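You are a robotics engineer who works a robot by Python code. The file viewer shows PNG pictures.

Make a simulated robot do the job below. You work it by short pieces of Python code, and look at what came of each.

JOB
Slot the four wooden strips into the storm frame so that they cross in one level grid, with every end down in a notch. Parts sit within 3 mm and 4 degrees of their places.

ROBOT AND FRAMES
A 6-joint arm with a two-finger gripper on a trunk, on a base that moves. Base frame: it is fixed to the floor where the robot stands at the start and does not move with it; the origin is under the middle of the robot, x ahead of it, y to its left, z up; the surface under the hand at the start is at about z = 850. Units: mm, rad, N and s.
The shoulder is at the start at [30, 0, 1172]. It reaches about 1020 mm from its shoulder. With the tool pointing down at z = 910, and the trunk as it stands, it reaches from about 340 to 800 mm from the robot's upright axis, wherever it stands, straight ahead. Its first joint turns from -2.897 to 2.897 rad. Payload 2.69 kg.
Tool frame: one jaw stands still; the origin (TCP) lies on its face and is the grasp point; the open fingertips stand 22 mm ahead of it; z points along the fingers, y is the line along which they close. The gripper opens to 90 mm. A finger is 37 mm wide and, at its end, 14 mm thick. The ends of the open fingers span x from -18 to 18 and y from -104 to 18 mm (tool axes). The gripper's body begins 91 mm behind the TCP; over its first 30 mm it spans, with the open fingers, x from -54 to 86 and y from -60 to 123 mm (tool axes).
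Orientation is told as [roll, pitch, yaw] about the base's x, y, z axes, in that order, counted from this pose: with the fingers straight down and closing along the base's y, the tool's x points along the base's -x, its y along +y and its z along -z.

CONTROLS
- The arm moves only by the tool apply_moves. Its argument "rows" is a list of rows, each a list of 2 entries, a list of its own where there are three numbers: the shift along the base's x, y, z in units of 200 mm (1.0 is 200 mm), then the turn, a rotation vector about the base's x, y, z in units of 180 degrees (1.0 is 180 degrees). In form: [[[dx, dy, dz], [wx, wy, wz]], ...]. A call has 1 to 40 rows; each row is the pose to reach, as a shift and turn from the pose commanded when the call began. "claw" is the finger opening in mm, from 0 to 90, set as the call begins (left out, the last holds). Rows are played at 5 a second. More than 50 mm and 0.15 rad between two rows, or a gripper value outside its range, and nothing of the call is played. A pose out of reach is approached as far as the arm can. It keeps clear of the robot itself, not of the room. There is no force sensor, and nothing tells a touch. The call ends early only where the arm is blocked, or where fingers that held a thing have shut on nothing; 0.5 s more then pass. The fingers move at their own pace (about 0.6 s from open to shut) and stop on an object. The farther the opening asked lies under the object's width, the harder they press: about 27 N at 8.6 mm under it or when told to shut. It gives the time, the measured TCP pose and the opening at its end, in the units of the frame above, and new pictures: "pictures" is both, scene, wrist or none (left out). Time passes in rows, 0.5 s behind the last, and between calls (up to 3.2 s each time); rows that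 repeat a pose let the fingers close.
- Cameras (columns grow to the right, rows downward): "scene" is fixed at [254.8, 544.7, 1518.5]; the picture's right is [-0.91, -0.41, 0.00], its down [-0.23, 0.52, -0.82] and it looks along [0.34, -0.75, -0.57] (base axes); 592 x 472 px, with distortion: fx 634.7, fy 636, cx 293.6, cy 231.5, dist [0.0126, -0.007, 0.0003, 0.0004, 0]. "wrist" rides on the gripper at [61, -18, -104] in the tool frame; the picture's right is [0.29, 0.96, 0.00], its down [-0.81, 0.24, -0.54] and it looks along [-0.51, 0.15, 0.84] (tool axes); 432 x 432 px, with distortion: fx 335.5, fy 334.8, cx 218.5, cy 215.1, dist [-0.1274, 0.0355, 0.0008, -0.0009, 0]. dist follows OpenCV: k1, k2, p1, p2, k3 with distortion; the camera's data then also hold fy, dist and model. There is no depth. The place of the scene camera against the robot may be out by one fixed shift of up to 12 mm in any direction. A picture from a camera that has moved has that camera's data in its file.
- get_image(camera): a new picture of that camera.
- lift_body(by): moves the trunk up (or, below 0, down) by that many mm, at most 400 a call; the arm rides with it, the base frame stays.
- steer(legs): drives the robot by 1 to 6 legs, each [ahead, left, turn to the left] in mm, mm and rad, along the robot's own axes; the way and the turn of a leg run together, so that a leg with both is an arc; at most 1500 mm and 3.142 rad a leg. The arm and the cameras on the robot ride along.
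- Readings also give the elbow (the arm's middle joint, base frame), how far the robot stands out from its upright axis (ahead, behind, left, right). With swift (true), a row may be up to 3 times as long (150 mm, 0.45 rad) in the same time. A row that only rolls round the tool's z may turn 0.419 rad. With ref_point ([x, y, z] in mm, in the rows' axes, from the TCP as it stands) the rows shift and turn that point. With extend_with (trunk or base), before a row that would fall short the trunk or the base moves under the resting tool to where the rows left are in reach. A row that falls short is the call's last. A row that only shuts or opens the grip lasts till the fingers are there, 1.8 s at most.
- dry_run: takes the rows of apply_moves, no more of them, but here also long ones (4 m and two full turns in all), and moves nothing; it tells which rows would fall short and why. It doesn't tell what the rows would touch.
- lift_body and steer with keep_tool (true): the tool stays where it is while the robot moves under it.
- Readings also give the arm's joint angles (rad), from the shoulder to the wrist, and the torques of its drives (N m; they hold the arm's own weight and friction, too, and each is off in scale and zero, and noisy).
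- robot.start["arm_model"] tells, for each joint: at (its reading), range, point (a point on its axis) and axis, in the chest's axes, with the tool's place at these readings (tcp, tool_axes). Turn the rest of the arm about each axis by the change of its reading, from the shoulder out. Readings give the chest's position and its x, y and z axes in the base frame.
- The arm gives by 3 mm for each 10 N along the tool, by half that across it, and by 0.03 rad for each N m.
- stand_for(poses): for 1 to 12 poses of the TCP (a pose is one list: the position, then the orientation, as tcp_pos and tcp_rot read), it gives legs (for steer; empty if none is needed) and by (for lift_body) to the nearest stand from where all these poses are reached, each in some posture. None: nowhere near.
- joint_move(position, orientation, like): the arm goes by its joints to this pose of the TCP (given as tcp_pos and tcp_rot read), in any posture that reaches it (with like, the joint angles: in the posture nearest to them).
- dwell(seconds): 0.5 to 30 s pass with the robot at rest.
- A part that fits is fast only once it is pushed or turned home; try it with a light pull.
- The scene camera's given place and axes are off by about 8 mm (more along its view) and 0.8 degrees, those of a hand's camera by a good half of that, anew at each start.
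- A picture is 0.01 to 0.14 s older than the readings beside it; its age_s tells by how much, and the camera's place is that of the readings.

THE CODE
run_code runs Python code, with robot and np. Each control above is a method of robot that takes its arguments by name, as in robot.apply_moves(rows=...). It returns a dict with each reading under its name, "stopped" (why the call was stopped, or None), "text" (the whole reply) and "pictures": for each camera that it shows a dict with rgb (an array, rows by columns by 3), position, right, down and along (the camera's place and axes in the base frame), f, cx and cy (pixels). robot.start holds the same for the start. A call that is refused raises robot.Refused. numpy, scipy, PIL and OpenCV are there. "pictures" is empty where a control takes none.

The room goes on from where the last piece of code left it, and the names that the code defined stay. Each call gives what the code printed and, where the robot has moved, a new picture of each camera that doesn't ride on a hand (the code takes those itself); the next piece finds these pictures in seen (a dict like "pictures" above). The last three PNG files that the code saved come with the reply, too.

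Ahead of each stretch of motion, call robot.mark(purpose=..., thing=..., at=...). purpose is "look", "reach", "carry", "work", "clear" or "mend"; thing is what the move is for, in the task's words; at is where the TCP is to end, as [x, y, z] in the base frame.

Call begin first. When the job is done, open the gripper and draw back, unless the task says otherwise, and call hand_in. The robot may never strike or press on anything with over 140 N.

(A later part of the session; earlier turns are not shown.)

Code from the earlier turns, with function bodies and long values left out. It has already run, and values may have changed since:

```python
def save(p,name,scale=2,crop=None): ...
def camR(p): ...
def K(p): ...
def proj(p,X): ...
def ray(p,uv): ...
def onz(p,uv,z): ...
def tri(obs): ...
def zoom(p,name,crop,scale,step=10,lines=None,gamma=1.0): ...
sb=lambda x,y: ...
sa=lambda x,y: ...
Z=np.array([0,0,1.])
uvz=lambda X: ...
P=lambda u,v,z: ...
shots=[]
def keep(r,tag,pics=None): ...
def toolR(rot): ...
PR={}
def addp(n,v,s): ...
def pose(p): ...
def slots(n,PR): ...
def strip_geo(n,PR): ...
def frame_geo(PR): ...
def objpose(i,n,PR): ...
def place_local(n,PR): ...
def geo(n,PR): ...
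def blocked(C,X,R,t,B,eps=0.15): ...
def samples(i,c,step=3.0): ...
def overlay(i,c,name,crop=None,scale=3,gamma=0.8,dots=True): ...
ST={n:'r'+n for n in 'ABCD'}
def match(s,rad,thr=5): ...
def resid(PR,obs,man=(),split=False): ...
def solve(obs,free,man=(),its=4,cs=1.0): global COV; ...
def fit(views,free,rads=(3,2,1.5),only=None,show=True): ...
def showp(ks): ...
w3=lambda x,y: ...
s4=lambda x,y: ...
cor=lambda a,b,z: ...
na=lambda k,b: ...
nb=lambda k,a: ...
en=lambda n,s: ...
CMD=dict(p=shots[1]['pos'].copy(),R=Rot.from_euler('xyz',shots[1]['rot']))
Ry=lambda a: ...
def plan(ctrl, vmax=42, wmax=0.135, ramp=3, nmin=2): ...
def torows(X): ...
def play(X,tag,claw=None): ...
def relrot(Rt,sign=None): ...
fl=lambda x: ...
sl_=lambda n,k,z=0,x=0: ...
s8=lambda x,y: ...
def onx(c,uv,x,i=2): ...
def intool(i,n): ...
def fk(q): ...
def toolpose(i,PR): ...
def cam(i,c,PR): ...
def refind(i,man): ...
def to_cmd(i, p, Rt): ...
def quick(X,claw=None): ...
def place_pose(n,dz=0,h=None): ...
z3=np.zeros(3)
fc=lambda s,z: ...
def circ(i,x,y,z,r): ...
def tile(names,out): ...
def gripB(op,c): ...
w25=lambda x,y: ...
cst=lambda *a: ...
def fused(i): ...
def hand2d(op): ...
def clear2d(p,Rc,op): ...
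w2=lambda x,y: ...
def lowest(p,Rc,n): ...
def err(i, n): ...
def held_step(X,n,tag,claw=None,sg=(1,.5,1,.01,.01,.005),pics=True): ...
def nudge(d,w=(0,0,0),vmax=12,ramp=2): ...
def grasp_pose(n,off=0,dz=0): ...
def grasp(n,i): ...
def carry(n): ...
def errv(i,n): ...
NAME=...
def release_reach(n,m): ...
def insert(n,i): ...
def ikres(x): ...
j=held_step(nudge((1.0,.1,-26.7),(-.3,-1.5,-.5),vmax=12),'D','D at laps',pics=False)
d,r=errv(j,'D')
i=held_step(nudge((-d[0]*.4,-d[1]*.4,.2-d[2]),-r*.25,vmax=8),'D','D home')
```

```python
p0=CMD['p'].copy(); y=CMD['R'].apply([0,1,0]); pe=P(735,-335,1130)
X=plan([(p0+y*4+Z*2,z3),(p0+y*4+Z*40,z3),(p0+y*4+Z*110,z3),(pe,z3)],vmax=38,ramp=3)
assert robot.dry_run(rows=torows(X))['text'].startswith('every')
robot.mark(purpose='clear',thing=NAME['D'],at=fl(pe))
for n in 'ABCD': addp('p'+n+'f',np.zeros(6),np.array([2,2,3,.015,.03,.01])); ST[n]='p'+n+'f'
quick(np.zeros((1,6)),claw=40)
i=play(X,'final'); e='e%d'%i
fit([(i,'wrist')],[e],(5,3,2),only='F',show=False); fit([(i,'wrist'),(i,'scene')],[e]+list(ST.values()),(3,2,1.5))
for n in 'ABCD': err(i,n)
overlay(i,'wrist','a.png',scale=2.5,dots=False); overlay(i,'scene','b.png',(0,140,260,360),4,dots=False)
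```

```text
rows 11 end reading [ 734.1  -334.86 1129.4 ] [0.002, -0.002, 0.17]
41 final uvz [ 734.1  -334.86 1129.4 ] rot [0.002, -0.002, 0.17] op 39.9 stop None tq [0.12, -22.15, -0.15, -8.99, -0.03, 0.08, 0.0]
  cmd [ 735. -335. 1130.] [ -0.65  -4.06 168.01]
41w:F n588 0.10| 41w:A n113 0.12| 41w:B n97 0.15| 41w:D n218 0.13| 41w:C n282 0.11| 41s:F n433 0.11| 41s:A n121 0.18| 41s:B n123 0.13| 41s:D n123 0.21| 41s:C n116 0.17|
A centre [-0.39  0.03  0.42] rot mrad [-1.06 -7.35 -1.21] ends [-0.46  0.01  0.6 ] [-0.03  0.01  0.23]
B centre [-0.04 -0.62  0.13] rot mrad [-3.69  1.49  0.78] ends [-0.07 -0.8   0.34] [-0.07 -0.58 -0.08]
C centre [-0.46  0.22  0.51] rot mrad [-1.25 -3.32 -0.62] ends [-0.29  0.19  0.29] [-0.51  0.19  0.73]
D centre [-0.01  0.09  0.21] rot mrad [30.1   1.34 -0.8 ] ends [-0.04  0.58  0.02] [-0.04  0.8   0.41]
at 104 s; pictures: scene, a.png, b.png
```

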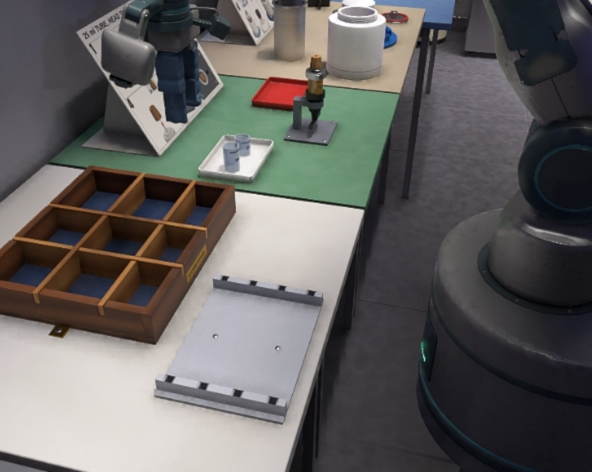

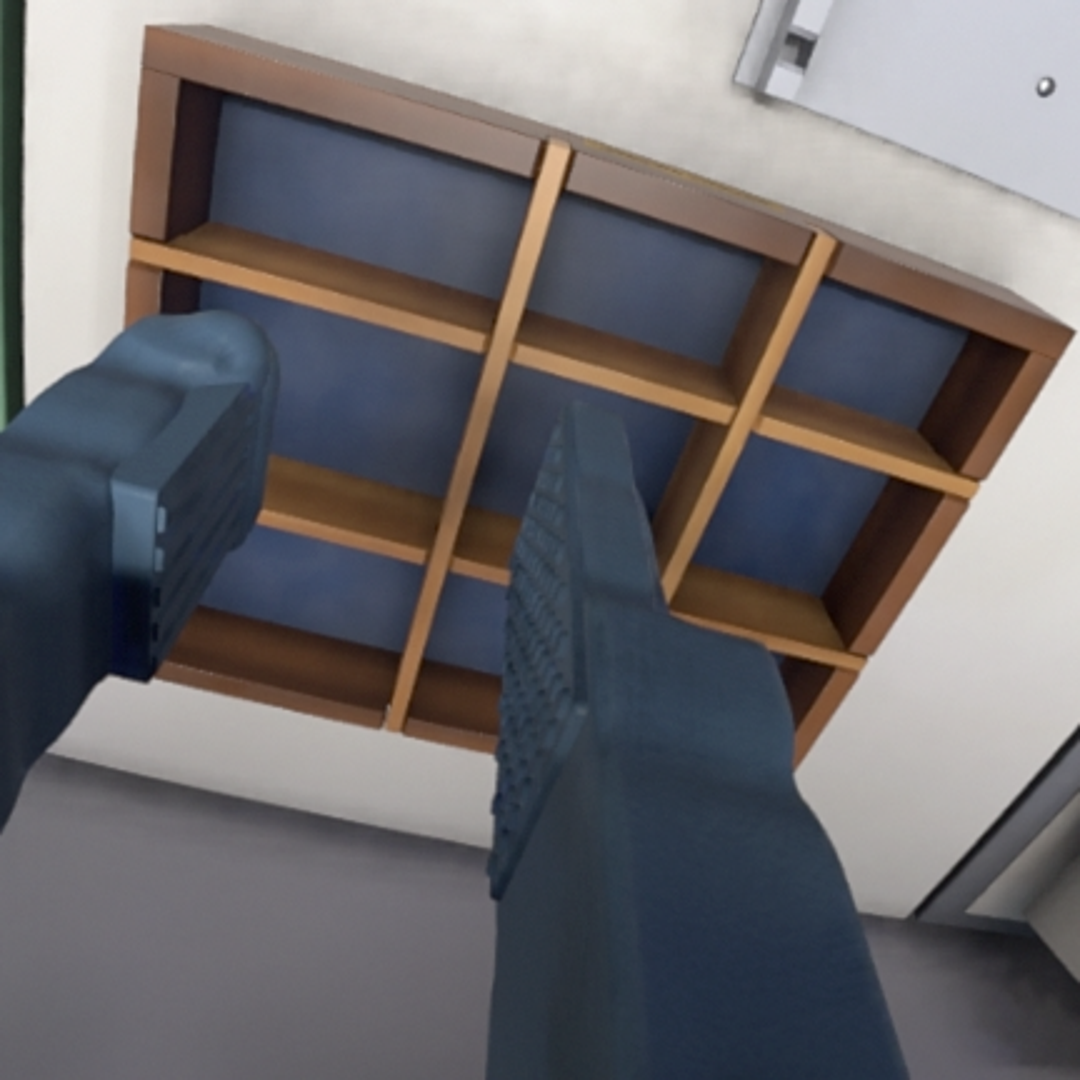

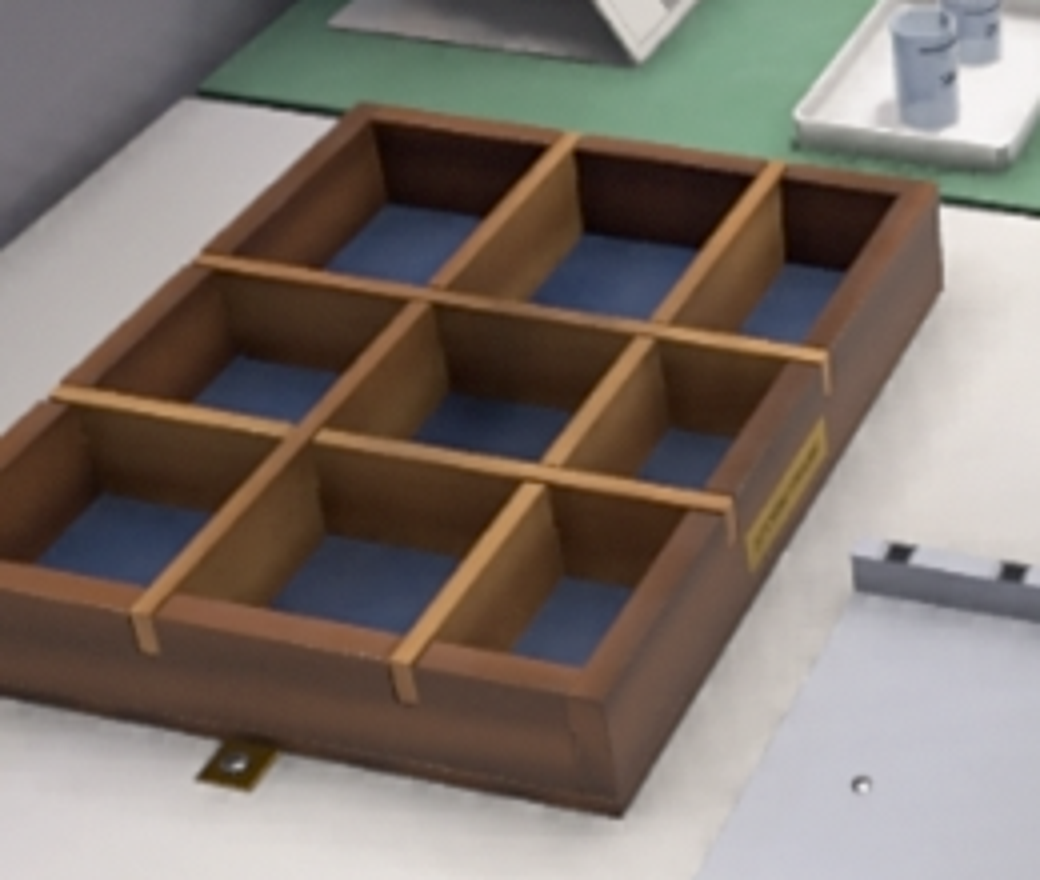

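Request:
hand_in()

```text
Handed in.
```

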